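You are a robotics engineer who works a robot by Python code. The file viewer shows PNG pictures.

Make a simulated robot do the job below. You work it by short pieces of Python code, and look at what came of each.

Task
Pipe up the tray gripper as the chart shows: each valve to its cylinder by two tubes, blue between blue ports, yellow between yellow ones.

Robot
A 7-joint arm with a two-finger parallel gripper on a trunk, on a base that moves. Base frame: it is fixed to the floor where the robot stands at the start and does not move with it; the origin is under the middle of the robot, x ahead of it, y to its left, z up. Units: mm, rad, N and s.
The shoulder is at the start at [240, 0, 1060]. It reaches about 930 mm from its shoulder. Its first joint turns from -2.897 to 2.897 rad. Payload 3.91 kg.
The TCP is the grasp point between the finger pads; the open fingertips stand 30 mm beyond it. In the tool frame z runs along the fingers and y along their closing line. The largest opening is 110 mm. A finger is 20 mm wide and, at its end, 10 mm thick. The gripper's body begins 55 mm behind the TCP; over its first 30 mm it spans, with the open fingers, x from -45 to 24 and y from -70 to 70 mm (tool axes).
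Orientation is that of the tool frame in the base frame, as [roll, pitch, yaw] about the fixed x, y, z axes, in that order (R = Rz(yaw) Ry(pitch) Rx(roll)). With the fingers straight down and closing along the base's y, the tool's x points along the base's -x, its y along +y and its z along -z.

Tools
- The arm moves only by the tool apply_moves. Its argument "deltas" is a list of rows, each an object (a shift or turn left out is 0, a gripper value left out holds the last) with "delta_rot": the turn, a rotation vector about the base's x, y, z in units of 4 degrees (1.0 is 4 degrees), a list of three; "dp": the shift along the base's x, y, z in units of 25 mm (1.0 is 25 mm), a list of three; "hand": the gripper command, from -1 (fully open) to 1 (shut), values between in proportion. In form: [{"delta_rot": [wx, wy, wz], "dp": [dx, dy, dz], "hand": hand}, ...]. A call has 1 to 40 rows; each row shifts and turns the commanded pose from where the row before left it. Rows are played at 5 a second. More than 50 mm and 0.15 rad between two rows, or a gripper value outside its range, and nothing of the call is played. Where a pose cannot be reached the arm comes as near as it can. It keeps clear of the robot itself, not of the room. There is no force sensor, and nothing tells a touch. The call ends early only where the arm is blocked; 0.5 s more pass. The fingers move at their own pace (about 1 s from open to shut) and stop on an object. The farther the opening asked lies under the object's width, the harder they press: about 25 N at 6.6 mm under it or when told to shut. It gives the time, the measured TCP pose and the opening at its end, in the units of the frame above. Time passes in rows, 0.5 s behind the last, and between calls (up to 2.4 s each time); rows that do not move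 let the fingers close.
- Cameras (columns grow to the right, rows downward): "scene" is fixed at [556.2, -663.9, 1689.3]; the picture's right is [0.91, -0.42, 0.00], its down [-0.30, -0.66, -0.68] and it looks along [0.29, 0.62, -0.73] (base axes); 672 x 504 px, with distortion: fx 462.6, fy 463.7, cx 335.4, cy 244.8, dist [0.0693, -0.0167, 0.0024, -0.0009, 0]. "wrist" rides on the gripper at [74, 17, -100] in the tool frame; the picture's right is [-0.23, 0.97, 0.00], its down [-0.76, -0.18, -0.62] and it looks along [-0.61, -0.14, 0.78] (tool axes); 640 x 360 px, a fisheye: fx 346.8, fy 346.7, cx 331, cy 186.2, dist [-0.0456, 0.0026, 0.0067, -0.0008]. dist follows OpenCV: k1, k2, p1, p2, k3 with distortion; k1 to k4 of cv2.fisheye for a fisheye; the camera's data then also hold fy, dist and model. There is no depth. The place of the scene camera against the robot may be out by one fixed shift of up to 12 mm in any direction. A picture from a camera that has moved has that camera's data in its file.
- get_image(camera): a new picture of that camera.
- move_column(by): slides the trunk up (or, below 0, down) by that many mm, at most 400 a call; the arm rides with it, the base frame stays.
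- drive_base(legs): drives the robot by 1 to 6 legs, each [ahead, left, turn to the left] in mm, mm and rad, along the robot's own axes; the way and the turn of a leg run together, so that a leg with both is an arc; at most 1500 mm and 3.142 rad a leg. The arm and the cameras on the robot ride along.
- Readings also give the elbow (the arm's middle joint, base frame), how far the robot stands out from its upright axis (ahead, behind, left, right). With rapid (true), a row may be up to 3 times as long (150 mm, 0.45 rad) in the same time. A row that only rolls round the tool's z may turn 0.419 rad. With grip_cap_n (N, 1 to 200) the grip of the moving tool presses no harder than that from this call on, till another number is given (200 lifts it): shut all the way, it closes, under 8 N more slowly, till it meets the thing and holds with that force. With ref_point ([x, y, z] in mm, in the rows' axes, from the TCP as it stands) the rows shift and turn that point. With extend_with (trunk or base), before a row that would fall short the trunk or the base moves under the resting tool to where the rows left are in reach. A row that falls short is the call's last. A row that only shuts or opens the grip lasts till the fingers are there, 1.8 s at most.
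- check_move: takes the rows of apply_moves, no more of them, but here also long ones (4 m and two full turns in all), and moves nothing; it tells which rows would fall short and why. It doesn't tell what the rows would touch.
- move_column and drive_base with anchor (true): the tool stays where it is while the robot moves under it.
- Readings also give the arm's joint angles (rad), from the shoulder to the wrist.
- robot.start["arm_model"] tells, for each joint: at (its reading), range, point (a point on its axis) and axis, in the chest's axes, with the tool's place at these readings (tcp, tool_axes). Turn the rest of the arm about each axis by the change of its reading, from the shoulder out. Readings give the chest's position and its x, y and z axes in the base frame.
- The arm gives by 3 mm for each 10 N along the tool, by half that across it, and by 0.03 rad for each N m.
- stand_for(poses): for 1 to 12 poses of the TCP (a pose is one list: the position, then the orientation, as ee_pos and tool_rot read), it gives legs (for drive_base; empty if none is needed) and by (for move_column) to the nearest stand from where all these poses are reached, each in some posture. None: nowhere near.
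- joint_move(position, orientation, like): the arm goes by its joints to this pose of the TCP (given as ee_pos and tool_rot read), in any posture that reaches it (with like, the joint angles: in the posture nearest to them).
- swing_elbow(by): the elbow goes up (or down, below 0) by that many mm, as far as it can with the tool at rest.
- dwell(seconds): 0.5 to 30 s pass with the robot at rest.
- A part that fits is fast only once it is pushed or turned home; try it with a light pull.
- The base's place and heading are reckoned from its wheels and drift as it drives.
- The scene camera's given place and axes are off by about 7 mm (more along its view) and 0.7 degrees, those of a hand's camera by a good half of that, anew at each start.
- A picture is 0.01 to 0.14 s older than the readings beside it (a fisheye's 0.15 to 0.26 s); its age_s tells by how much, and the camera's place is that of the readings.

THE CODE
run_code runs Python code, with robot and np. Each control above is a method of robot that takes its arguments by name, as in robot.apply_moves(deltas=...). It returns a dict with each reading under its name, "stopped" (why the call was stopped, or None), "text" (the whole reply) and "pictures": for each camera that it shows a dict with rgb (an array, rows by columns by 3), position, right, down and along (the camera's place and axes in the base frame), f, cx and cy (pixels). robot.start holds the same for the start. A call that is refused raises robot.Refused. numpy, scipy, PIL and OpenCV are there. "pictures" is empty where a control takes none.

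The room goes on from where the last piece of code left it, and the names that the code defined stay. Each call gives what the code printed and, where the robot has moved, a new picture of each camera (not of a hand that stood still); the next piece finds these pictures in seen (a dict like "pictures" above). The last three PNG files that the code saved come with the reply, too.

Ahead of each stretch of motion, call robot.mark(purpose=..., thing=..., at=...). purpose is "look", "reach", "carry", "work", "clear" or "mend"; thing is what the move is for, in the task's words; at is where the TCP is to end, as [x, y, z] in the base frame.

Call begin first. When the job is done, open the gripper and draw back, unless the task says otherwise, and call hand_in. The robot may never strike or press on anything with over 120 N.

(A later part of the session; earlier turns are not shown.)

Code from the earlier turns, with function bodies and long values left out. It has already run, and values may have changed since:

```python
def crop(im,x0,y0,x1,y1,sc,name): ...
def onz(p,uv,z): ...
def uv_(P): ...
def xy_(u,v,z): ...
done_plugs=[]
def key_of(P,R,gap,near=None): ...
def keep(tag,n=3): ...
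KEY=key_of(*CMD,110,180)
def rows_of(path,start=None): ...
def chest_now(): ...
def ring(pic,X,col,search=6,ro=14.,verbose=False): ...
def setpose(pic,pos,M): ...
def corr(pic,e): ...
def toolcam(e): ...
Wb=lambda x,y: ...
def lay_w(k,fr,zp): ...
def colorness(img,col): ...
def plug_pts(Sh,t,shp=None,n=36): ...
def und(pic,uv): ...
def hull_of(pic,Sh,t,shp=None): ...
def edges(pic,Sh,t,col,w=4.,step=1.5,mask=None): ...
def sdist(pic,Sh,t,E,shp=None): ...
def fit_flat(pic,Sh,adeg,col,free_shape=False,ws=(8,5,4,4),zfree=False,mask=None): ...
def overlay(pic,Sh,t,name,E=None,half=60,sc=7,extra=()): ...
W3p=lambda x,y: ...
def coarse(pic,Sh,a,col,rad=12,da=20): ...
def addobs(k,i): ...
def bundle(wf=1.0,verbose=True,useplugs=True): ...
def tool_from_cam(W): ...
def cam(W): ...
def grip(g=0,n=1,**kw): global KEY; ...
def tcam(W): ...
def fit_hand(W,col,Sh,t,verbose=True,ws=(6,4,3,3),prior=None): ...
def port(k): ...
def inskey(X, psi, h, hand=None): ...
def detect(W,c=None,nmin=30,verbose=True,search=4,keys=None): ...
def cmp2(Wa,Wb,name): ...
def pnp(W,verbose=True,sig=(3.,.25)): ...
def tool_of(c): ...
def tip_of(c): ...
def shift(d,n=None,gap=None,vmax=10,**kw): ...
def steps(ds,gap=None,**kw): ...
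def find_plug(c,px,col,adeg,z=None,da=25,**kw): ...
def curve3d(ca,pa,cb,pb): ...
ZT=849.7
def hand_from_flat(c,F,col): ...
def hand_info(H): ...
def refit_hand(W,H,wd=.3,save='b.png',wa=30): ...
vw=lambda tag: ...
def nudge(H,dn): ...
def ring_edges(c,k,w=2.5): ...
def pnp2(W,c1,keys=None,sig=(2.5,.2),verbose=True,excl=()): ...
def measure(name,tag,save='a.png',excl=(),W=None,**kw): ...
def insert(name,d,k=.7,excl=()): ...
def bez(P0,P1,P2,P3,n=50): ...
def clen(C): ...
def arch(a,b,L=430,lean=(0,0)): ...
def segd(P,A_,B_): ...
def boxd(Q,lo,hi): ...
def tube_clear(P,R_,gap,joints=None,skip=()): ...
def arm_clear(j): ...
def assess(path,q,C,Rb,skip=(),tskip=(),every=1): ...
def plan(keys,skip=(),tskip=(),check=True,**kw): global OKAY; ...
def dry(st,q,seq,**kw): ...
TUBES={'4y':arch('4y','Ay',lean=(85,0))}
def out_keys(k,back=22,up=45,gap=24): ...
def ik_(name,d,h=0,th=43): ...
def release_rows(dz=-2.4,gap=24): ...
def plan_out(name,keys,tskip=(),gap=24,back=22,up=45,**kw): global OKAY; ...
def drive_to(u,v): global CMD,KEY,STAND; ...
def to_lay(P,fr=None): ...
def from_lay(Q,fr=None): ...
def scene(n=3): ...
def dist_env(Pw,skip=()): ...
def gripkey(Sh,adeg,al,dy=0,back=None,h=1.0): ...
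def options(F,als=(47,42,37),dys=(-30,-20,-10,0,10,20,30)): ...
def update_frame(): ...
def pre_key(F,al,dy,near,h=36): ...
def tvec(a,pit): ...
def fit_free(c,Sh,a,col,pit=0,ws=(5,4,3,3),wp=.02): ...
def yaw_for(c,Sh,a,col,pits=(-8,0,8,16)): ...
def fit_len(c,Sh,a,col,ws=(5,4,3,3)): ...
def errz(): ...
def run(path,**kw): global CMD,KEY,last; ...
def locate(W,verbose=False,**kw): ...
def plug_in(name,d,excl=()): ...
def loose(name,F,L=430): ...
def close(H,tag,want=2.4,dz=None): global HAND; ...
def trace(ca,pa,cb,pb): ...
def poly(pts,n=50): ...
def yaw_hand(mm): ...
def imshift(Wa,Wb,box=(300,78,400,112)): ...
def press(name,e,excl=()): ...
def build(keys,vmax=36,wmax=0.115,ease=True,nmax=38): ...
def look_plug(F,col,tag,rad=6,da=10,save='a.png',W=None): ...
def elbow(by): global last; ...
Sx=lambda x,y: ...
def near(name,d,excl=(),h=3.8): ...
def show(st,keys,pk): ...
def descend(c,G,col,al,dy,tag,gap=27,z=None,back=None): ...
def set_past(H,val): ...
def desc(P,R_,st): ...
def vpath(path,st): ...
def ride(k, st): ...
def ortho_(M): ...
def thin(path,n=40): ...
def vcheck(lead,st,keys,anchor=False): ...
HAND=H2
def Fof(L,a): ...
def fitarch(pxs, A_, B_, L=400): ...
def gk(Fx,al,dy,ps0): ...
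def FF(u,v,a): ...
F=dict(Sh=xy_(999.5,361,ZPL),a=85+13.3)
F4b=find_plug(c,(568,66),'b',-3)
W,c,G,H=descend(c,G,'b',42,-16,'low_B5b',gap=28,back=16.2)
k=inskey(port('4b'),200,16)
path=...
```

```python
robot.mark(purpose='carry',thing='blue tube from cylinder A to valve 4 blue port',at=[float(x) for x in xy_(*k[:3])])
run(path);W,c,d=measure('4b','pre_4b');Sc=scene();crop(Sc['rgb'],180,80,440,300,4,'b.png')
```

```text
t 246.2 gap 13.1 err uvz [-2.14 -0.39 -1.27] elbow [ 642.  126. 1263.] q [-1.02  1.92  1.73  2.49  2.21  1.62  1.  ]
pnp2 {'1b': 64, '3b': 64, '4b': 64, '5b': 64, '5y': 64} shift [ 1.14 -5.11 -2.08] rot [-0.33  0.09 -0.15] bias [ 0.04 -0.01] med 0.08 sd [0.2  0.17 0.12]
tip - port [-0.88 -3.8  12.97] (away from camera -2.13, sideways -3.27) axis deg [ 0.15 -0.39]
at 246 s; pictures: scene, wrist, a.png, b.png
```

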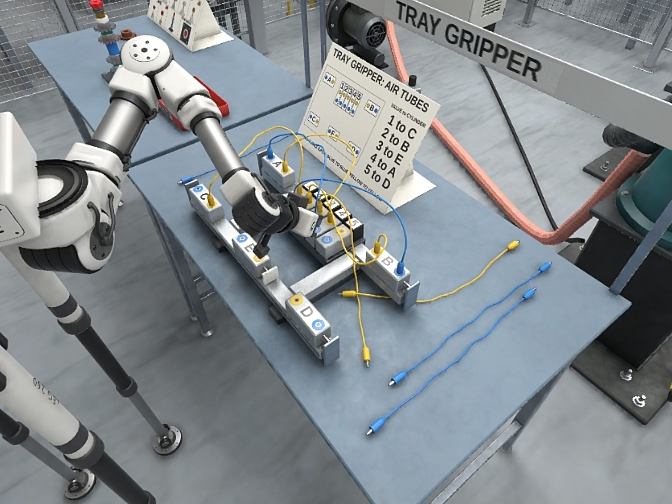

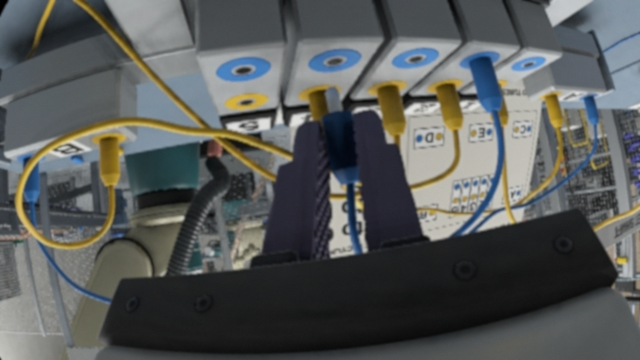

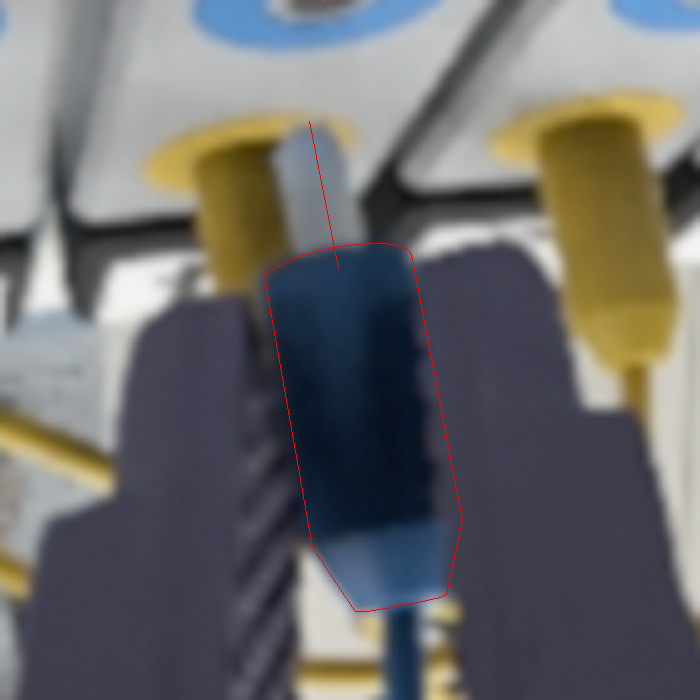

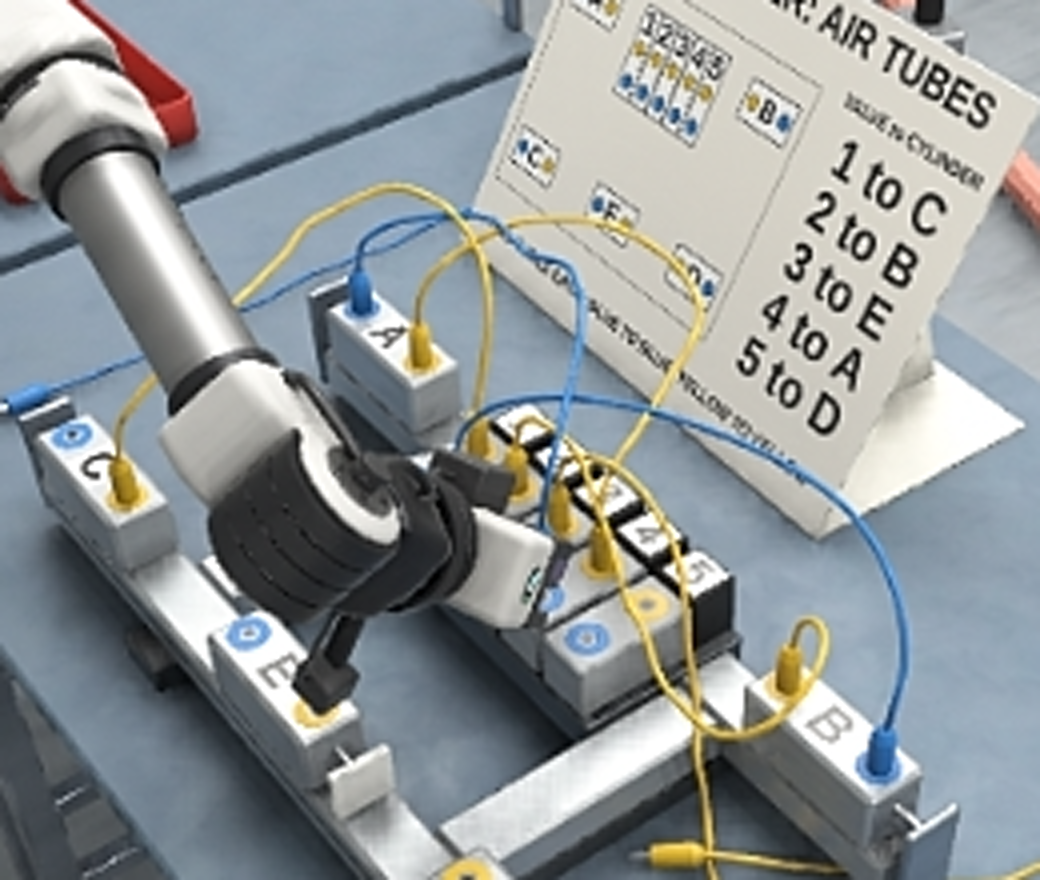

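```python
e=plug_in('4b',d)
```

```text
t 247.1 gap 13.1 err uvz [-0.24  1.08 -0.1 ] elbow [ 642.  125. 1259.] q [-1.02  1.91  1.75  2.49  2.24  1.61  1.  ]
pnp2 {'1b': 64, '3b': 64, '4b': 64, '5b': 64, '5y': 64} shift [ 1.5  -2.36 -0.82] rot [-0.17 -0.22  0.  ] bias [0.04 0.03] med 0.08 sd [0.21 0.17 0.11]
tip - port [ 0.66 -0.63  6.37] (away from camera 0.40, sideways -0.82) axis deg [-0.15 -0.4 ]
t 248.3 gap 13.1 err uvz [-0.37  1.19  2.57] elbow [ 648.  120. 1250.] q [-1.    1.9   1.8   2.49  2.27  1.62  0.98]
pnp2 {'1b': 64, '3b': 64, '4b': 59, '5b': 64, '5y': 64} shift [ 1.03 -2.67  1.05] rot [ 0.12 -0.41 -0.27] bias [0.11 0.12] med 0.09 sd [0.23 0.17 0.13]
tip - port [ 0.24  0.4  -4.83] (away from camera 0.36, sideways 0.29) axis deg [ 0.   -0.16]
t 249.3 gap 13.1 err uvz [-0.44  1.31  7.27] elbow [ 652.  121. 1249.] q [-0.98  1.88  1.84  2.49  2.31  1.63  0.96]
pnp2 {'1b': 58, '3b': 64, '4b': 26, '5b': 64, '5y': 62} shift [ 1.39 -2.14 -0.56] rot [ 0.35 -0.29  0.07] bias [0.14 0.18] med 0.10 sd [0.31 0.18 0.16]
tip - port [  0.19   0.27 -13.99] (away from camera 0.27, sideways 0.19) axis deg [0.55 0.11]
t 250.1 gap 12.6 err uvz [ 0.14  1.58 -2.1 ] elbow [ 651.  126. 1246.] q [-1.    1.87  1.82  2.48  2.3   1.62  0.98]
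pnp2 {'1b': 57, '3b': 64, '4b': 25, '5b': 64, '5y': 63} shift [-0.63 -3.78 -2.25] rot [-0.41 -0.25 -0.09] bias [0.12 0.16] med 0.11 sd [0.31 0.18 0.17]
tip - port [  0.28   0.24 -14.1 ] (away from camera 0.34, sideways 0.13) axis deg [ 0.28 -0.11]
HOLDS [0.08 0.04] 0.997 pull err -2.1
at 250 s; pictures: scene, wrist, a.png, b.png
```

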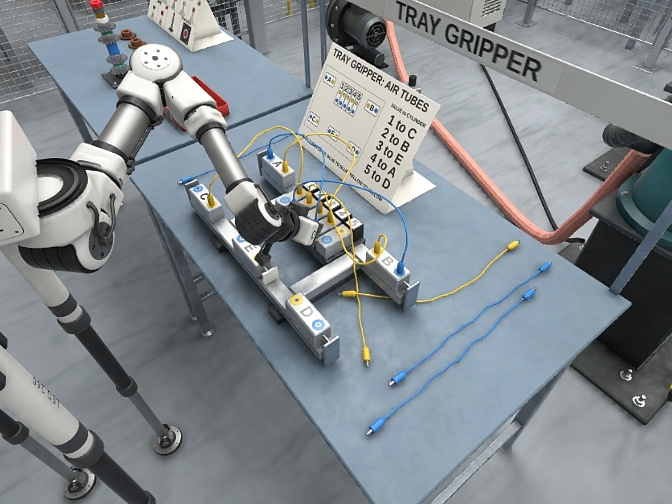

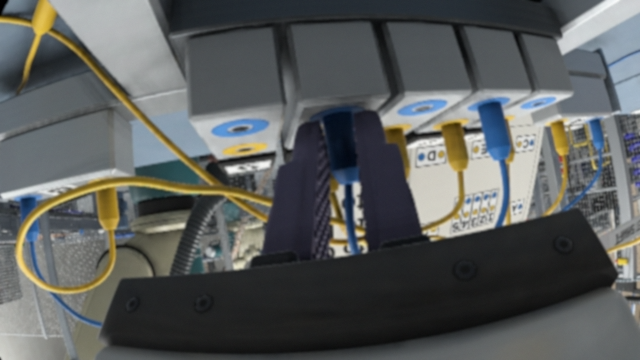

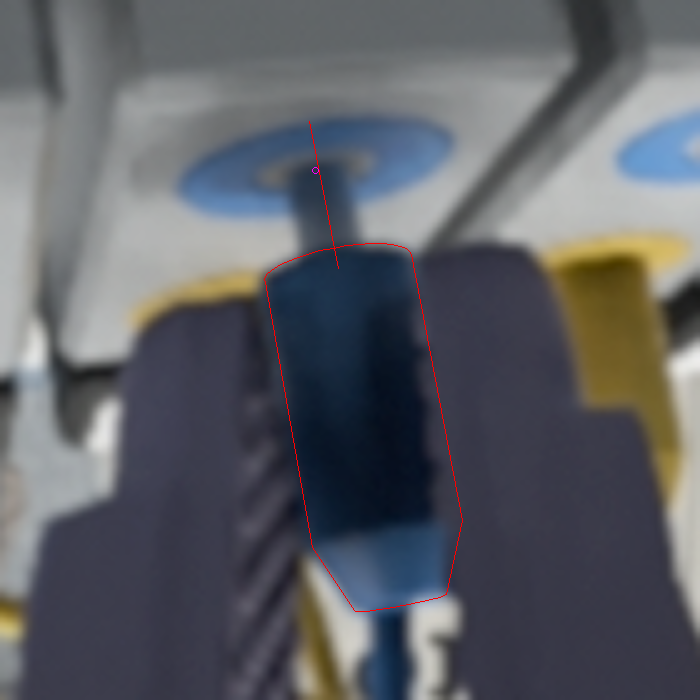

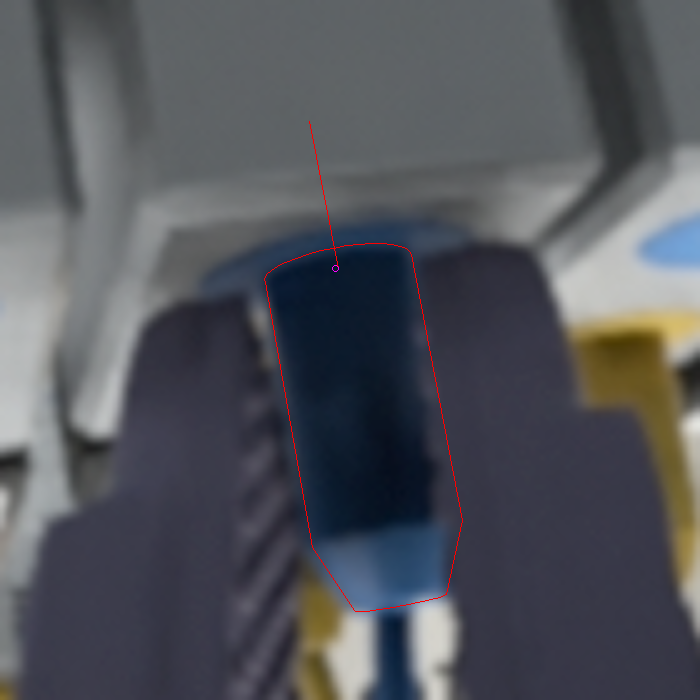

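```python
done_plugs.append('4b');update_frame();Sc=scene()
px=[(180+x/4,80+y/4) for x,y in [(365,240),(410,217),(460,212),(505,228),(545,255),(575,285),(580,335),(568,400),(552,470)]]
TUBES['Ab']=poly(fitarch(px,port('Ab')+[0,0,30],port('4b')+[0,0,40],420));print(np.round(TUBES['Ab'][::6]).astype(int).tolist())
F=find_plug(Sc,(187,180),'b',180);F['Sh']=F['Sh']+xy_(-1.4,-2.5,0)
options(F,als=(46,43),dys=(-20,-15,-10,0))
GP=(45,-15);k=pre_key(F,*GP,537);print(np.round(k,1))
def plan_out2(name,keys,tskip=(),gap=24,back=22,**kw):
    pre,k=release_rows(gap=gap);path=pre+build([k]+out_keys(k,back,45,gap)[:1]+list(keys),**kw)
    assess(path[2:],np.array(last['joint angles']),*chest_now(),('p'+name,),tskip)
    pp=path if len(path)<=40 else thin(path)
    t=robot.check_move(deltas=rows_of(pp))['text'];print('check:',t)
    global OKAY;OKAY='every row is in reach' in t
    return path
path=plan_out2('4b',[[772,-168,1030,203,35,30],[735,-130,1110,250,15,32],[680,110,1130,400,-6,32],[685,285,990,503,-36,32],k])
```

```text
frame [-4.85  2.51 -0.48] 5
[[877, 143, 971], [884, 117, 1013], [893, 74, 1043], [900, 27, 1062], [901, -23, 1071], [895, -74, 1076], [867, -115, 1065], [834, -141, 1035], [812, -150, 990]]
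plug shoulder [678.55 304.34 856.2 ] a 180.7 rms 0.12 20
46 -20:wrist/A 38 | -15:wrist/A 45 | -10:body/C 54 | 0:body/A 64
43 -20:body/C 44 | -15:body/C 47 | -10:body/C 52 | 0:body/C 64
[696.6 301.4 899.4 525.7 -45.   32. ]
45 rows; hand {'cam': (34.1, 'E', 0), 'fing': (17.2, 'valves', 0)} | tubes (13.3, 'Ab', 'fing', 0) | arm (92.5, 'A', 44) | ik err 0.0 margin (0.05, 4, 0) q [-1.48  1.77  2.06  1.39  1.42  1.9  -2.93] elbow [ 520.  238. 1202.]
check: every row is in reach
at 250 s; pictures: scene, wrist
```

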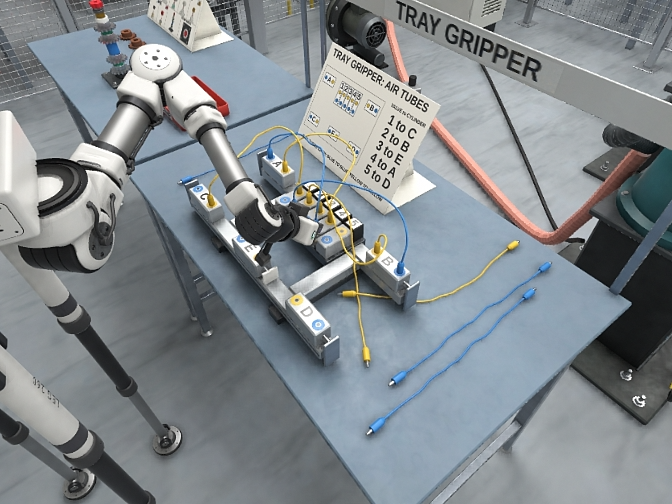

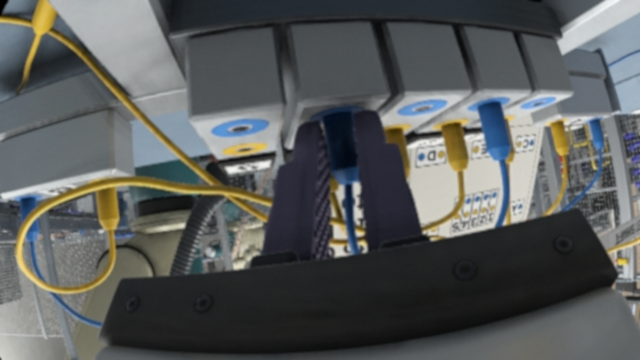

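```python
def run2(path):
    n=len(path)
    if n>40: run(path[:n-40]);return run(path[n-40:])
    return run(path)
GP=(45,-20);k=pre_key(F,*GP,537)
path=plan_out2('4b',[[772,-168,1030,203,35,30],[735,-130,1110,250,15,32],[680,110,1130,400,-6,32],[685,285,990,498,-36,32],k])
robot.mark(purpose='reach',thing='front end of the inner left blue tube',at=[float(x) for x in F['Sh']])
if OKAY:
    run2(path);W,c,G=look_plug(F,'b','pre_B4a',rad=9)
```

```text
45 rows; hand {'cam': (33.8, 'E', 0), 'fing': (16.9, 'valves', 0)} | tubes (13.3, 'Ab', 'fing', 0) | arm (85.5, 'A', 44) | ik err 0.0 margin (0.05, 4, 0) q [-1.49  1.77  2.05  1.45  1.48  1.9  -2.89] elbow [ 516.  240. 1203.]
check: every row is in reach
t 253.1 gap 30.7 err uvz [-2.4  -0.29  0.87] elbow [ 619.  144. 1283.] q [-1.1   1.93  1.3   2.33  1.51  1.74  1.05]
t 261.6 gap 30.7 err uvz [-0.48 -1.88  0.52] elbow [ 520.  233. 1215.] q [-1.48  1.82  2.1   1.46  1.43  1.86 -2.89]
plug shoulder [675.73 302.64 858.15] a 180.8 rms 0.05 z by length 856.0 by size 859.3 98
hand key [696.03 299.3  900.91 520.39 -44.94  32.  ] cmd [696.54 301.2  899.43 520.74 -45.    32.  ]
at 262 s; pictures: scene, wrist, a.png
```

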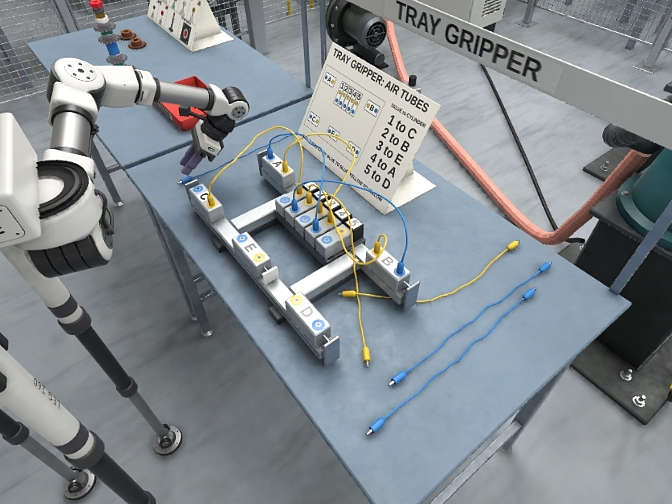

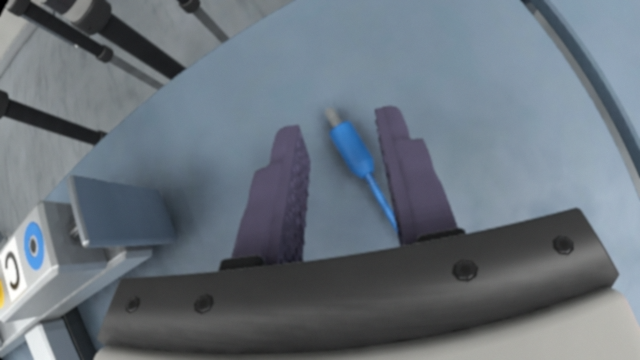

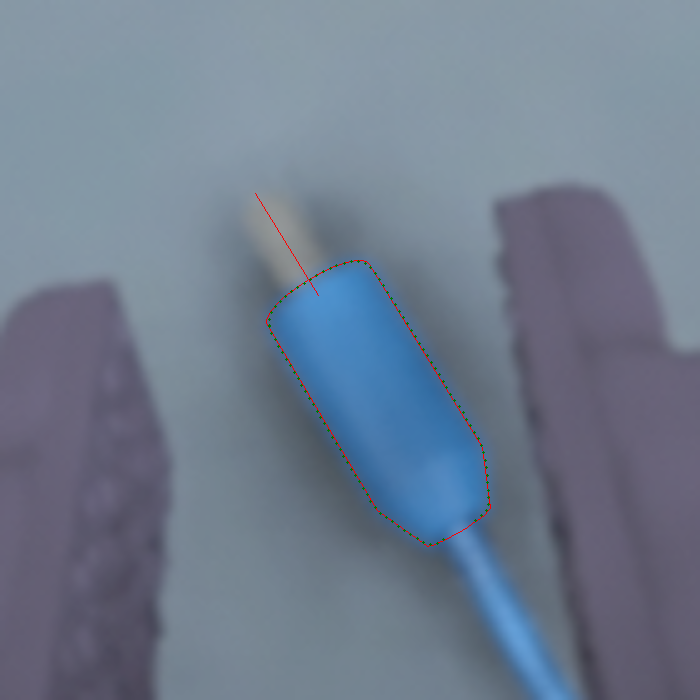

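```python
KEY[5]=32
W,c,G,H=descend(c,G,'b',45,-20,'low_B4a',gap=27,back=16.0)
t=H['t'];near_=-(np.array([10,0,30.])-H['Sh'])@t;print(near_)
if -.5<near_<6:
    close(H,'held_B4a',want=1.8);set_past(HAND,6.9);hand_info(HAND)
```

```text
5 rows; hand {'fing': (0.7, 'table', 4)} | tubes (58.3, 'Ab', 'wrist', 4) | arm (58.2, 'A', 4) | ik err 0.0 margin (0.11, 7, 4) q [-1.46  1.77  2.15  1.43  1.45  1.8  -2.9 ] elbow [ 524.  236. 1195.]
t 262.9 gap 27.7 err uvz [-0.63 -1.64 -1.98] elbow [ 523.  236. 1197.] q [-1.47  1.76  2.14  1.44  1.46  1.81 -2.9 ]
plug shoulder [675.92 302.08 856.87] a 180.4 rms 0.07 z by length 855.4 by size 857.7 103
hand key [690.25 302.26 864.   520.63 -44.98  27.  ] cmd [690.24 304.11 863.12 520.82 -45.    27.  ]
Sh [ 5.19  0.   37.27] alpha 44.98 | far corner: 15.9 behind, 5.6 past axis | near corner 1.7 behind
1.7343527603822957
t 263.7 stopped None gap 12.6 q [-1.47, 1.763, 2.14, 1.438, 1.463, 1.812, -2.899] elbow [ 523.33  236.45 1197.1 ] chest z 1143.5
slide -0.75 lateral -0.29 toward camera 2.03 yaw 0.2 tilt -0.0 rms 0.20 n 110
Sh [ 6.07 -0.11 35.33] alpha 44.98 | far corner: 15.1 behind, 7.6 past axis | near corner 1.0 behind
t [0.71 0.   0.71]
Sh [ 5.75 -0.18 35.98] alpha 44.98 | far corner: 15.4 behind, 6.9 past axis | near corner 1.2 behind
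at 264 s; pictures: scene, wrist, a.png, b.png
```

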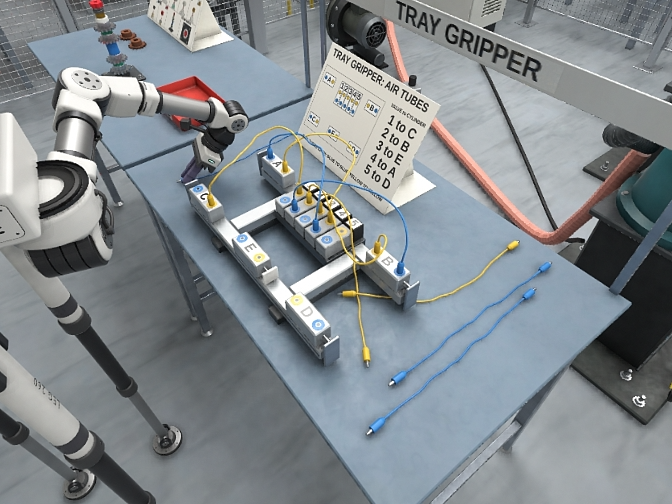

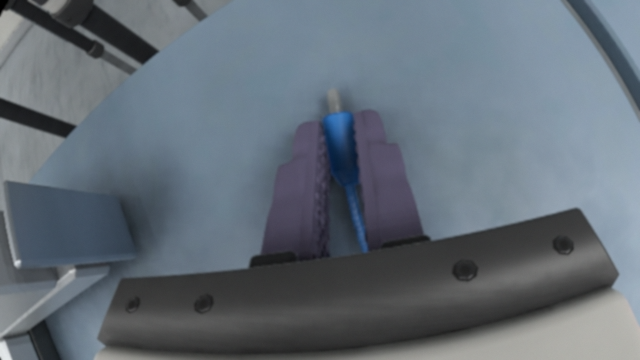

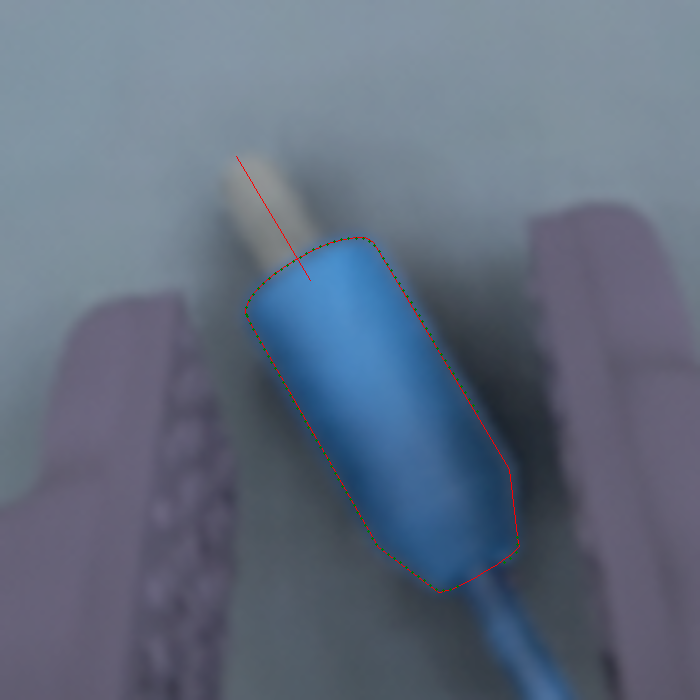

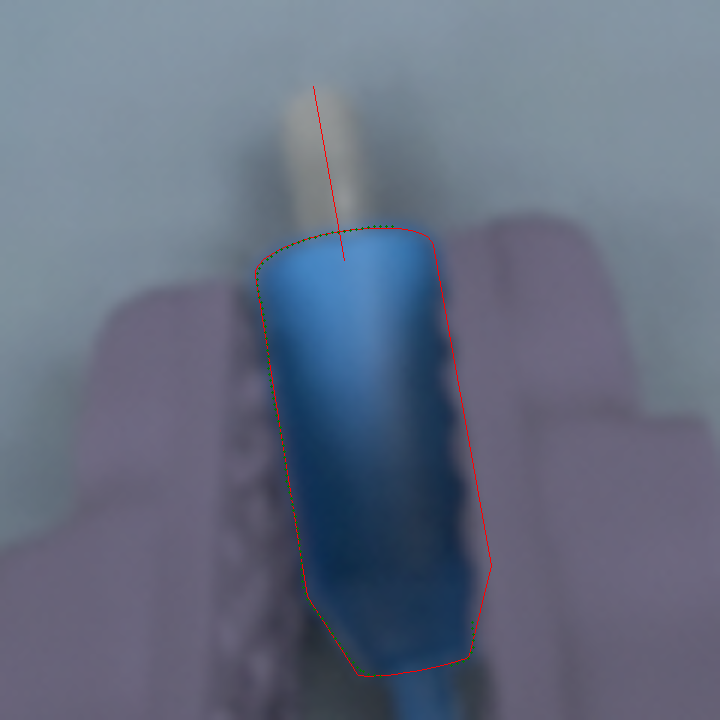

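```python
for ps in (450,465,480,495,510):
    k=inskey(port('Cb'),ps,16);k2=inskey(port('Cb'),ps,-20)
    print(ps);path=plan([[665,305,925,520,-43,0],[625,305,1010,515,-32,0],[650,225,1055,(515+ps)/2,5,0],[k[0]-3,k[1]+10,1020,ps,40,0],k,k2])
```

```text
450
24 rows; hand {'fing': (-6.2, 'C', 23)} | tubes (61.6, 'Cy', 'fing', 22) | arm (71.1, 'A', 0) | ik err 0.0 margin (0.09, 2, 5) q [-2.1   1.45  1.57  1.83  0.9   1.62 -1.57] elbow [ 307.  262. 1101.]
check: would fall short: row 9, 11, 12, 13, 14, 15, 16 (row 9: the arm would meet the robot's body; short by 7.0 mm and 0.07 rad; another posture of the arm reaches the last pose; with extend_with the robot looks for a place from which the rows are in reach)
465
22 rows; hand {'fing': (-6.2, 'C', 21)} | tubes (59.4, 'Cy', 'fing', 20) | arm (71.4, 'A', 0) | ik err 0.0 margin (0.09, 2, 5) q [-2.22  1.39  1.54  1.93  0.96  1.5  -1.78] elbow [ 266.  249. 1081.]
check: would fall short: row 9, 10, 11, 12, 13, 14, 15, 16, 17, 18, 19 (row 9: the arm would meet the robot's body; short by 12.0 mm and 0.087 rad; the last pose is in reach with the trunk moved by -50.0 mm; with extend_with the robot looks for a place from which the rows are in reach)
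480
21 rows; hand {'fing': (-6.2, 'C', 20)} | tubes (55.5, 'Cy', 'fing', 19) | arm (71.3, 'A', 0) | ik err 0.0 margin (0.09, 2, 5) q [-2.34  1.35  1.53  2.06  1.04  1.35 -2.  ] elbow [ 228.  231. 1068.]
check: would fall short: row 9, 10, 11, 12, 13, 14, 15, 16, 17, 18, 19 (row 9: the arm would meet the robot's body; short by 13.0 mm and 0.087 rad; the last pose is in reach with the trunk moved by -50.0 mm; with extend_with the robot looks for a place from which the rows are in reach)
495
20 rows; hand {'fing': (-6.2, 'C', 19)} | tubes (52.5, 'Cy', 'fing', 18) | arm (71.4, 'A', 0) | ik err 0.0 margin (0.09, 2, 5) q [-2.46  1.35  1.55  2.19  1.15  1.19 -2.23] elbow [ 192.  211. 1065.]
check: would fall short: row 9, 10, 11, 12, 13, 14, 15, 16, 17, 18 (row 9: the arm would meet the robot's body; short by 16.0 mm and 0.105 rad; another posture of the arm reaches the last pose; with extend_with the robot looks for a place from which the rows are in reach)
510
20 rows; hand {'fing': (-6.2, 'C', 19)} | tubes (50.9, 'Cy', 'fing', 18) | arm (71.0, 'A', 0) | ik err 0.0 margin (0.09, 2, 5) q [-2.55  1.39  1.6   2.32  1.29  1.   -2.51] elbow [ 162.  194. 1078.]
check: would fall short: row 9, 10, 11, 12, 13, 14, 15, 16, 17, 18 (row 9: the arm would meet the robot's body; short by 13.0 mm and 0.087 rad; the last pose is in reach with the trunk moved by -150.0 mm; with extend_with the robot looks for a place from which the rows are in reach)
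at 264 s; pictures: scene, wrist
```

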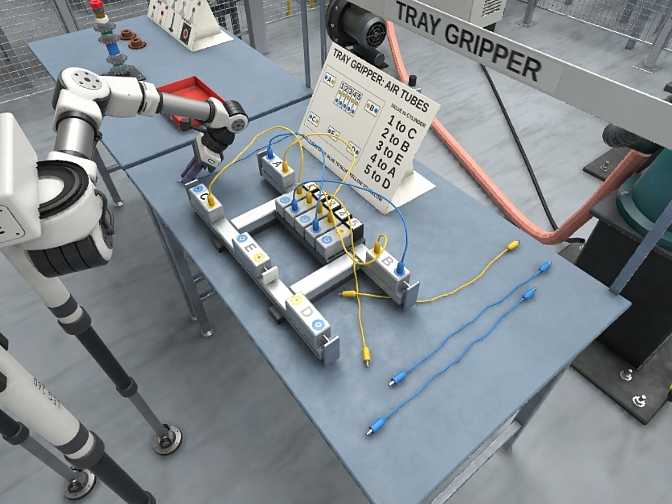

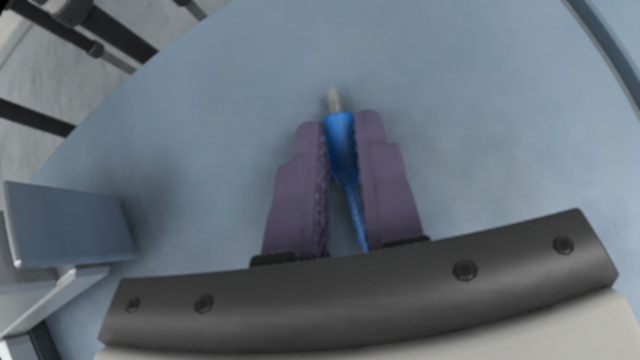

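```python
lead=[[678,305,915,520,-44,0]]
for st in [(40,-30,-13.3,1146),(10,-30,-13.3,1146),(30,30,-13.3,1146)]:
  for ps in (490,510):
    k=inskey(port('Cb'),ps,16);k2=inskey(port('Cb'),ps,-20);k0=ride(lead[-1],st);print(ps,end=' ')
    vcheck(lead,st,[[k0[0]+25,k0[1]-15,1010,515,-30,0],[645,215,1050,(515+ps)/2,10,0],[k[0]-3,k[1]+10,1015,ps,42,0],k,k2])
```

```text
490 (40, -30, -13.3, 1146) start [571. 312. 918.]
19 rows; hand {'fing': (-6.2, 'C', 18)} | tubes (163.1, 'Ab', 'wrist', 0) | arm (127.2, 'C', 0) | ik err 0.0 margin (0.14, 2, 4) q [-2.11  1.38  1.54  1.96  1.15  1.14 -2.24] elbow [ 198.  263. 1078.]
    every row is in reach
510 (40, -30, -13.3, 1146) start [571. 312. 918.]
18 rows; hand {'fing': (-6.2, 'C', 17)} | tubes (163.1, 'Ab', 'wrist', 0) | arm (127.2, 'C', 0) | ik err 0.0 margin (0.14, 7, 0) q [-2.21  1.46  1.62  2.16  1.37  0.86 -2.68] elbow [ 161.  258. 1106.]
    would fall short: row 16 (row 16: the arm would meet the robot's body; short by 10.0 mm and 0.105 rad; another posture of the arm reaches the last pose; with extend_with the robot looks for a place from which the rows are in reach)
490 (10, -30, -13.3, 1146) start [541. 312. 918.]
19 rows; hand {'fing': (-6.2, 'C', 18)} | tubes (185.6, 'Ab', 'wrist', 0) | arm (124.2, 'C', 0) | ik err 0.0 margin (0.14, 7, 0) q [-2.02  1.38  1.53  1.89  1.15  1.13 -2.25] elbow [ 198.  268. 1079.]
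    every row is in reach
510 (10, -30, -13.3, 1146) start [541. 312. 918.]
18 rows; hand {'fing': (-6.2, 'C', 17)} | tubes (185.7, 'Ab', 'wrist', 0) | arm (124.3, 'C', 0) | ik err 0.0 margin (0.14, 7, 0) q [-2.12  1.47  1.62  2.09  1.38  0.84 -2.71] elbow [ 162.  266. 1109.]
    would fall short: row 19 (row 19: the arm would meet the robot's body; short by 33.0 mm and 0.07 rad; another posture of the arm reaches the last pose; with extend_with the robot looks for a place from which the rows are in reach)
490 (30, 30, -13.3, 1146) start [561. 372. 918.]
19 rows; hand {'fing': (-6.2, 'C', 18)} | tubes (194.0, 'Ab', 'fing', 18) | arm (158.5, 'C', 18) | ik err 0.0 margin (0.14, 2, 4) q [-2.07  1.4   1.57  2.09  1.22  1.03 -2.4 ] elbow [ 202.  327. 1085.]
    every row is in reach
510 (30, 30, -13.3, 1146) start [561. 372. 918.]
18 rows; hand {'fing': (-6.2, 'C', 17)} | tubes (196.9, 'Ab', 'fing', 15) | arm (158.6, 'C', 0) | ik err 0.0 margin (0.02, 7, 10) q [-2.14  1.52  1.66  2.28  1.51  0.76 -2.92] elbow [ 173.  326. 1125.]
    would fall short: row 17, 18, 19 (row 17: the arm would meet the robot's body; short by 9.0 mm and 0.07 rad; another posture of the arm reaches the last pose; with extend_with the robot looks for a place from which the rows are in reach)
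at 264 s; pictures: scene, wrist
```

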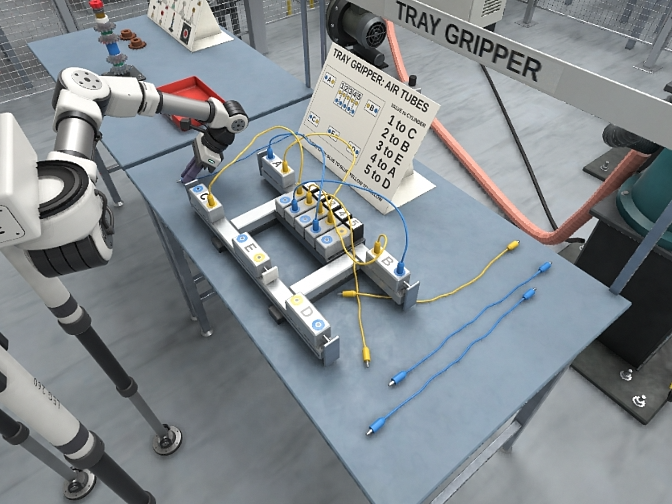

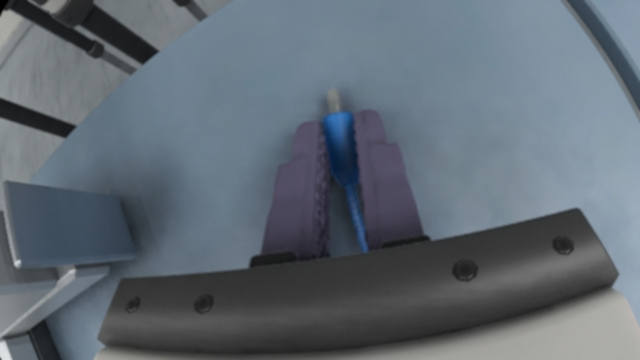

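```python
k=inskey(port('Cb'),485,16)
robot.mark(purpose='carry',thing='blue tube end to cylinder C blue port',at=[float(x) for x in xy_(*k[:3])])
run(plan([[680,305,925,520,-44,0]],check=False));drive_to(40,-10)
k0=list(KEY);k=inskey(port('Cb'),485,20)
path=plan([[k0[0]+15,k0[1]-10,1020,515,-30,0],[635,225,1065,500,8,0],[k[0]-3,k[1]+10,1020,485,42,0],k])
if OKAY:
    run(path);W,c,d=measure('Cb','pre_Cb')
```

```text
4 rows; hand {'fing': (12.5, 'table', 0)} | tubes (63.8, 'Ab', 'wrist', 0) | arm (68.2, 'A', 0) | ik err 0.0 margin (0.11, 7, 0) q [-1.53  1.89  2.08  1.53  1.4   1.84 -2.87] elbow [ 500.  236. 1239.]
t 265.0 gap 12.6 err uvz [-0.03 -0.68  0.27] elbow [ 500.  238. 1240.] q [-1.54  1.88  2.08  1.53  1.4   1.85 -2.87]
t 266.6 stopped None gap 12.6 q [-1.536, 1.883, 2.075, 1.527, 1.403, 1.848, -2.868] elbow [ 397.29  255.76 1235.4 ] chest z 1143.4
base [ 39.08 -13.76   0.  ] -0.002 key [578.5 325.  925.5 520.2 -43.9   0. ]
18 rows; hand {'fing': (33.8, 'C', 17)} | tubes (56.9, 'Cy', 'fing', 17) | arm (142.1, 'C', 0) | ik err 0.0 margin (0.12, 2, 4) q [-2.08  1.42  1.45  1.97  1.06  1.22 -2.23] elbow [ 213.  282. 1093.]
check: every row is in reach
t 270.7 gap 12.6 err uvz [ 0.75 -0.22 -0.59] elbow [ 227.  271. 1038.] q [-2.05  1.25  1.34  1.97  1.2   1.37 -2.3 ]
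pnp2 {'Cb': 64, 'Eb': 63, '1b': 13} shift [-3.14  4.16  1.46] rot [-0.07  0.01 -0.17] bias [0.17 0.12] med 0.08 sd [0.32 0.52 0.69]
tip - port [-2.15  2.92 20.9 ] (away from camera -3.63, sideways -0.09) axis deg [0.4  0.19]
at 271 s; pictures: scene, wrist, a.png
```

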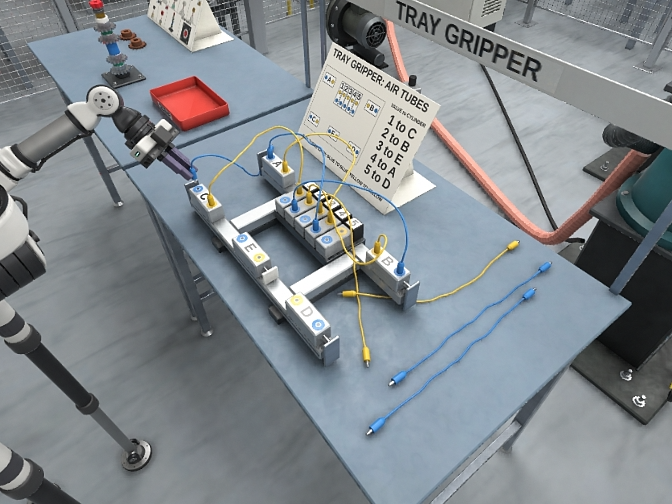

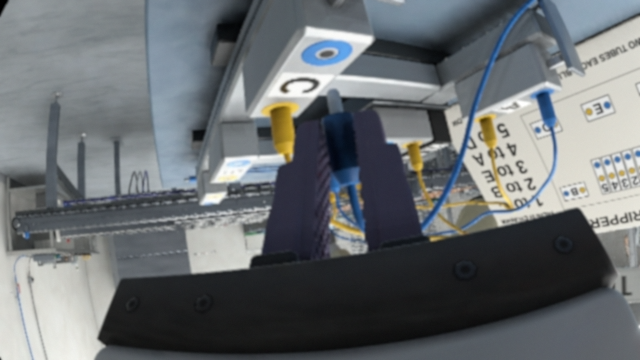

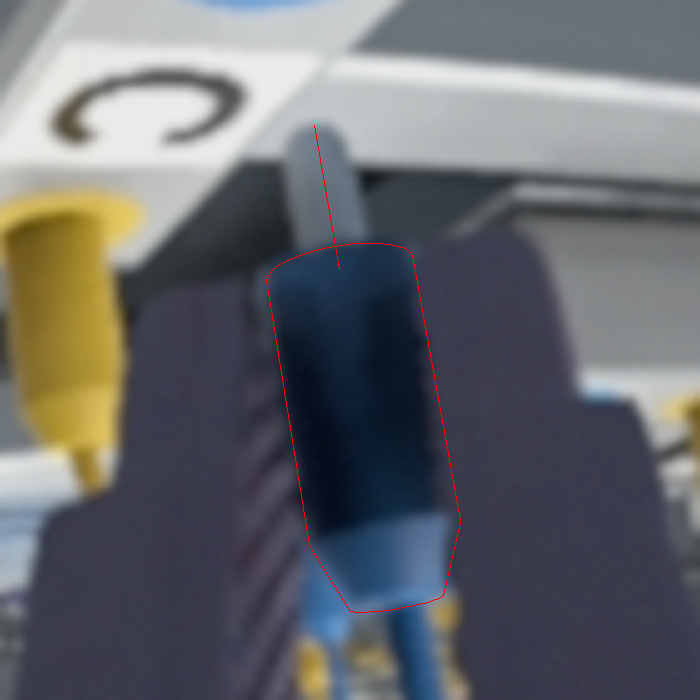

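```python
t=robot.check_move(deltas=[{'dp':[0,0,-.45]}]*4)['text'];print(t)
if 'every row' in t: e=plug_in('Cb',d)
```

```text
every row is in reach
t 271.8 gap 12.6 err uvz [-0.92 -1.23  0.5 ] elbow [ 224.  268. 1021.] q [-2.05  1.2   1.35  1.97  1.24  1.38 -2.3 ]
pnp2 {'Cb': 59} shift [-0.68  2.19  0.29] rot [-0.06  0.03  0.13] bias [0.09 0.12] med 0.06 sd [0.53 0.53 0.82]
tip - port [ 0.73 -1.56  3.07] (away from camera 1.69, sideways -0.30) axis deg [0.64 0.31]
t 272.9 gap 12.6 err uvz [ 0.16 -0.31  1.77] elbow [ 223.  266. 1019.] q [-2.06  1.19  1.36  1.97  1.25  1.38 -2.28]
pnp2 {'Cb': 58} shift [-2.43  3.16  0.66] rot [ 0.05 -0.01  0.23] bias [0.12 0.12] med 0.05 sd [0.52 0.5  0.78]
tip - port [ 0.04  0.31 -4.74] (away from camera -0.23, sideways 0.21) axis deg [0.91 0.32]
t 274.1 gap 12.6 err uvz [-0.5   0.37  8.2 ] elbow [ 224.  259. 1000.] q [-2.06  1.14  1.35  1.96  1.29  1.4  -2.26]
no rings
no ring edges
tip - port [  2.    -2.49 -12.89] (away from camera 3.18, sideways 0.21) axis deg [ 1.4  -0.54]
t 275.0 gap 12.6 err uvz [ 1.16 -0.44 -0.8 ] elbow [ 222.  263. 1007.] q [-2.05  1.15  1.35  1.97  1.29  1.4  -2.28]
no rings
no ring edges
tip - port [  1.75  -2.33 -12.05] (away from camera 2.91, sideways 0.10) axis deg [0.31 0.36]
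HOLDS [-0.16  0.07] 0.966 pull err -0.8
at 275 s; pictures: scene, wrist, a.png, b.png
```

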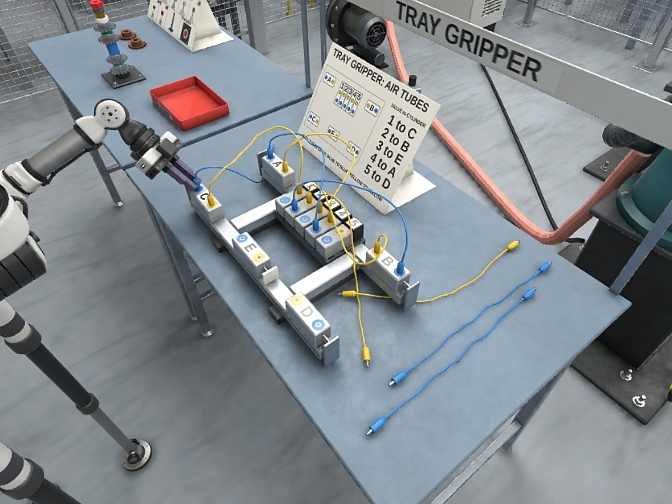

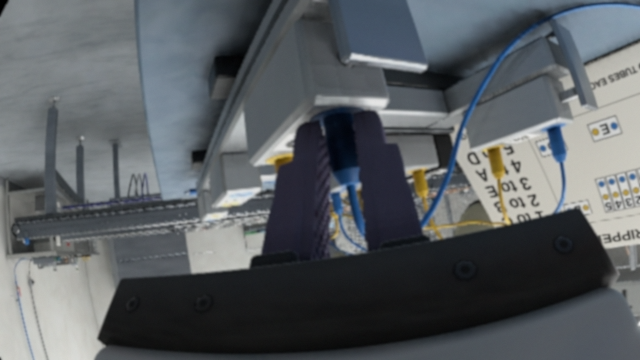

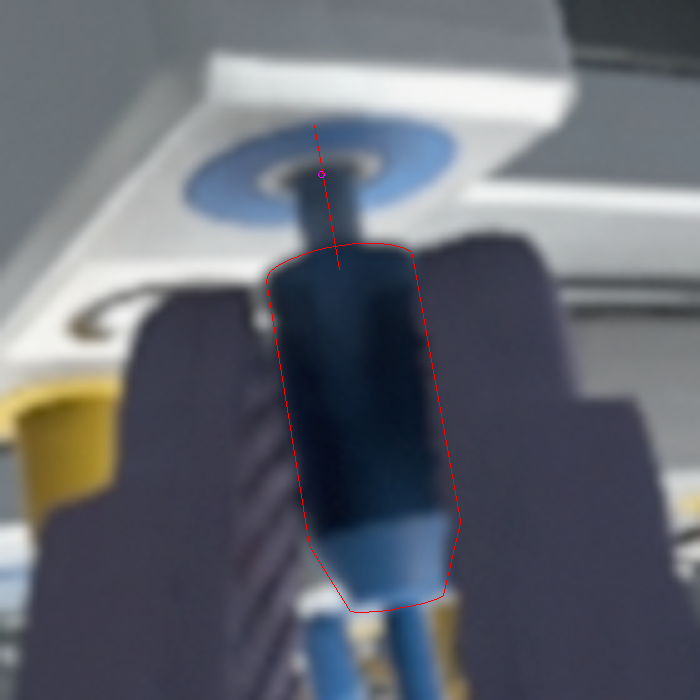

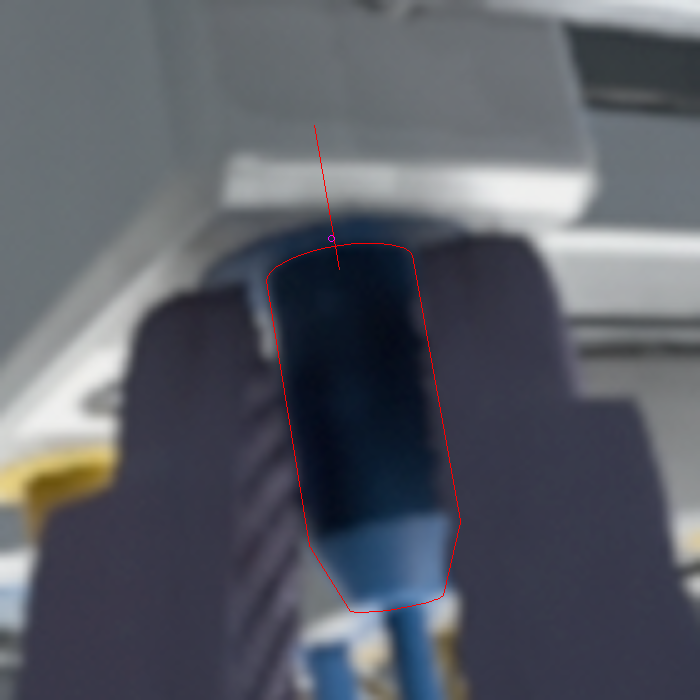

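```python
steps([[0,0,1.0],[0,0,1.0]]);W=keep('pull2_Cb');print(imshift(vw('home_Cb'),W),errz());cmp2(vw('home_Cb'),W,'a.png')
Sc=scene(5);crop(Sc['rgb'],175,120,325,220,7,'b.png')
```

```text
t 275.8 gap 12.6 err uvz [-0.13 -0.24 -1.4 ] elbow [ 227.  262. 1010.] q [-2.05  1.16  1.35  1.97  1.29  1.4  -2.29]
(array([-0.53, -0.55]), 0.9022443116560244) -1.3999999999998636
at 276 s; pictures: scene, wrist, a.png, b.png
```

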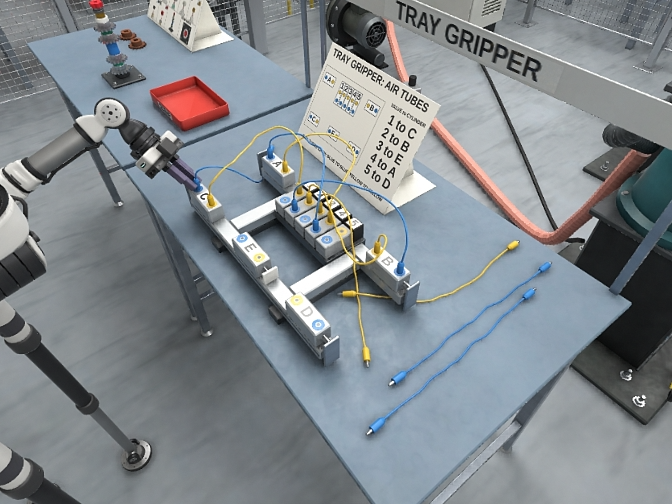

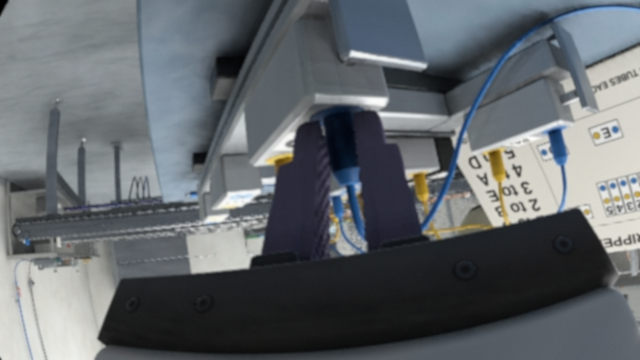

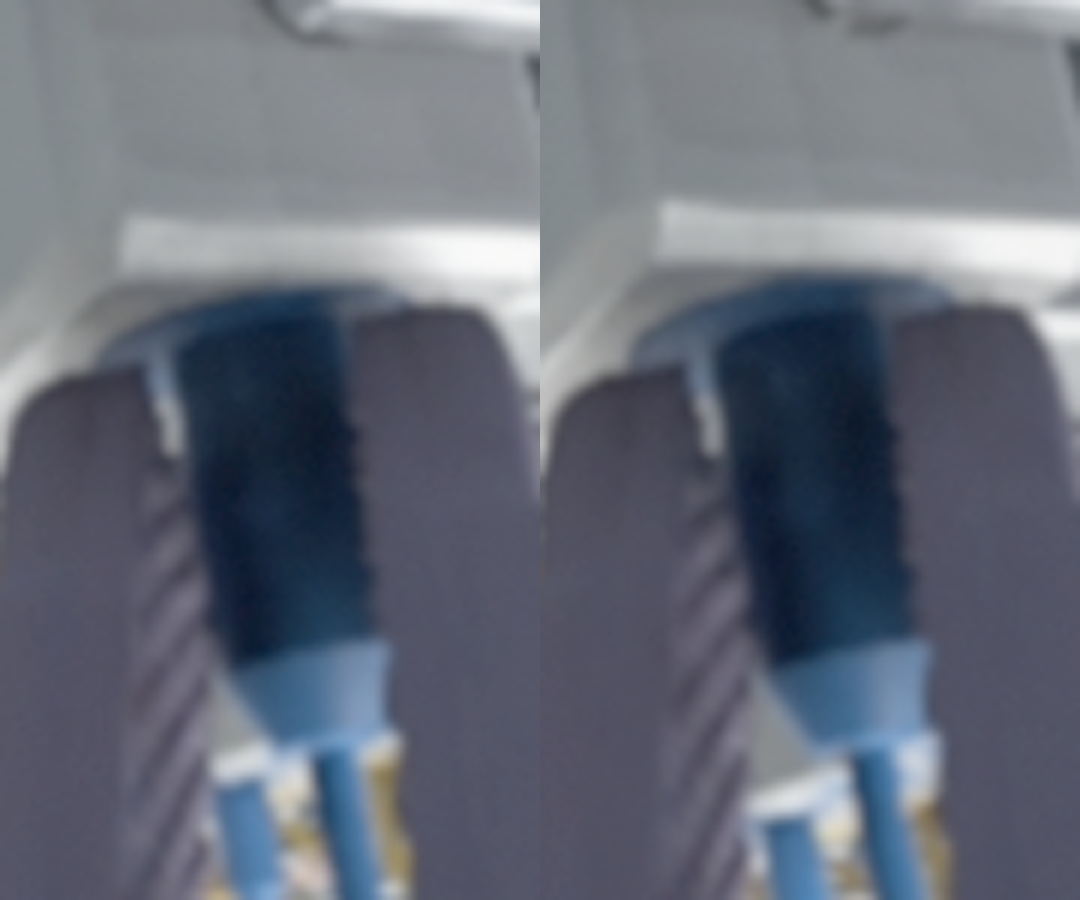

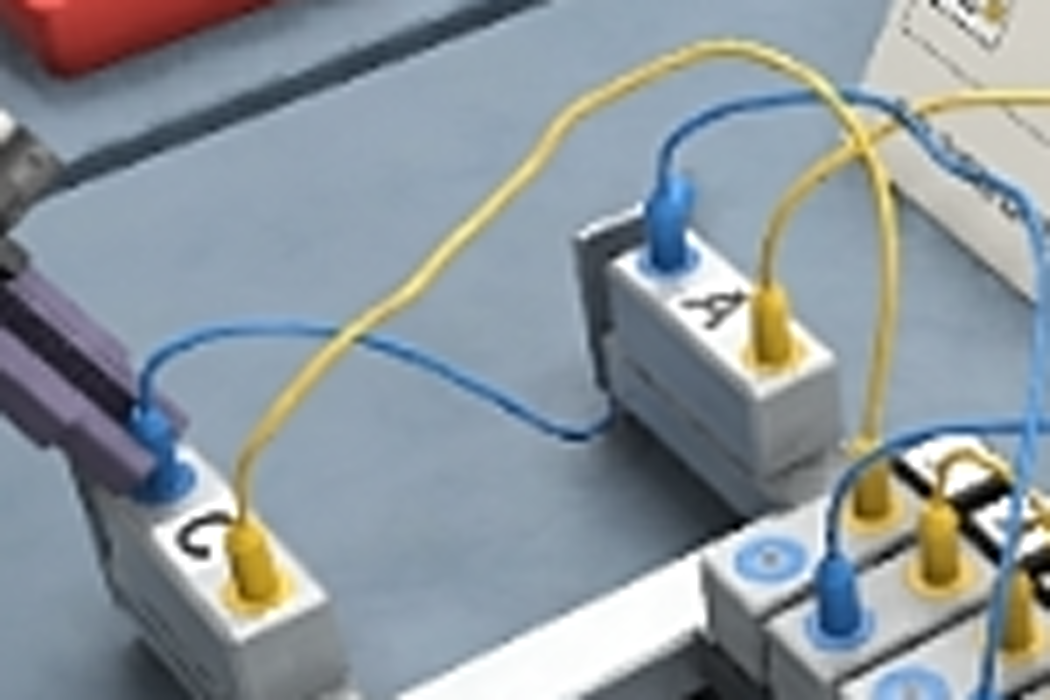

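```python
steps([[0,0,1.0],[0,0,1.0]]);W=keep('pull3_Cb');print(imshift(vw('home_Cb'),W),errz());cmp2(vw('pull2_Cb'),W,'a.png')
for tg in ('home_Cb','pull_Cb','pull2_Cb','pull3_Cb'): print(tg,uv_(vw(tg)['P']),np.round(key_of(vw(tg)['P'],vw(tg)['R'],0,485),2))
```

```text
t 276.6 gap 12.6 err uvz [ 0.65 -0.42 -1.3 ] elbow [ 228.  261. 1013.] q [-2.05  1.16  1.35  1.97  1.28  1.4  -2.29]
(array([-1.97, -3.69]), 0.8170246352907254) -1.2999999999998408
home_Cb [653.5 161.6 970.8] [662.81 148.7  955.6  485.18  46.3    0.  ]
pull_Cb [655.16 160.79 972.6 ] [664.12 148.12 957.01 485.1   44.86   0.  ]
pull2_Cb [653.87 160.99 974.  ] [662.77 148.41 958.3  485.1   44.46   0.  ]
pull3_Cb [654.65 160.81 976.1 ] [663.59 148.2  960.44 485.16  44.63   0.  ]
at 277 s; pictures: scene, wrist, a.png
```

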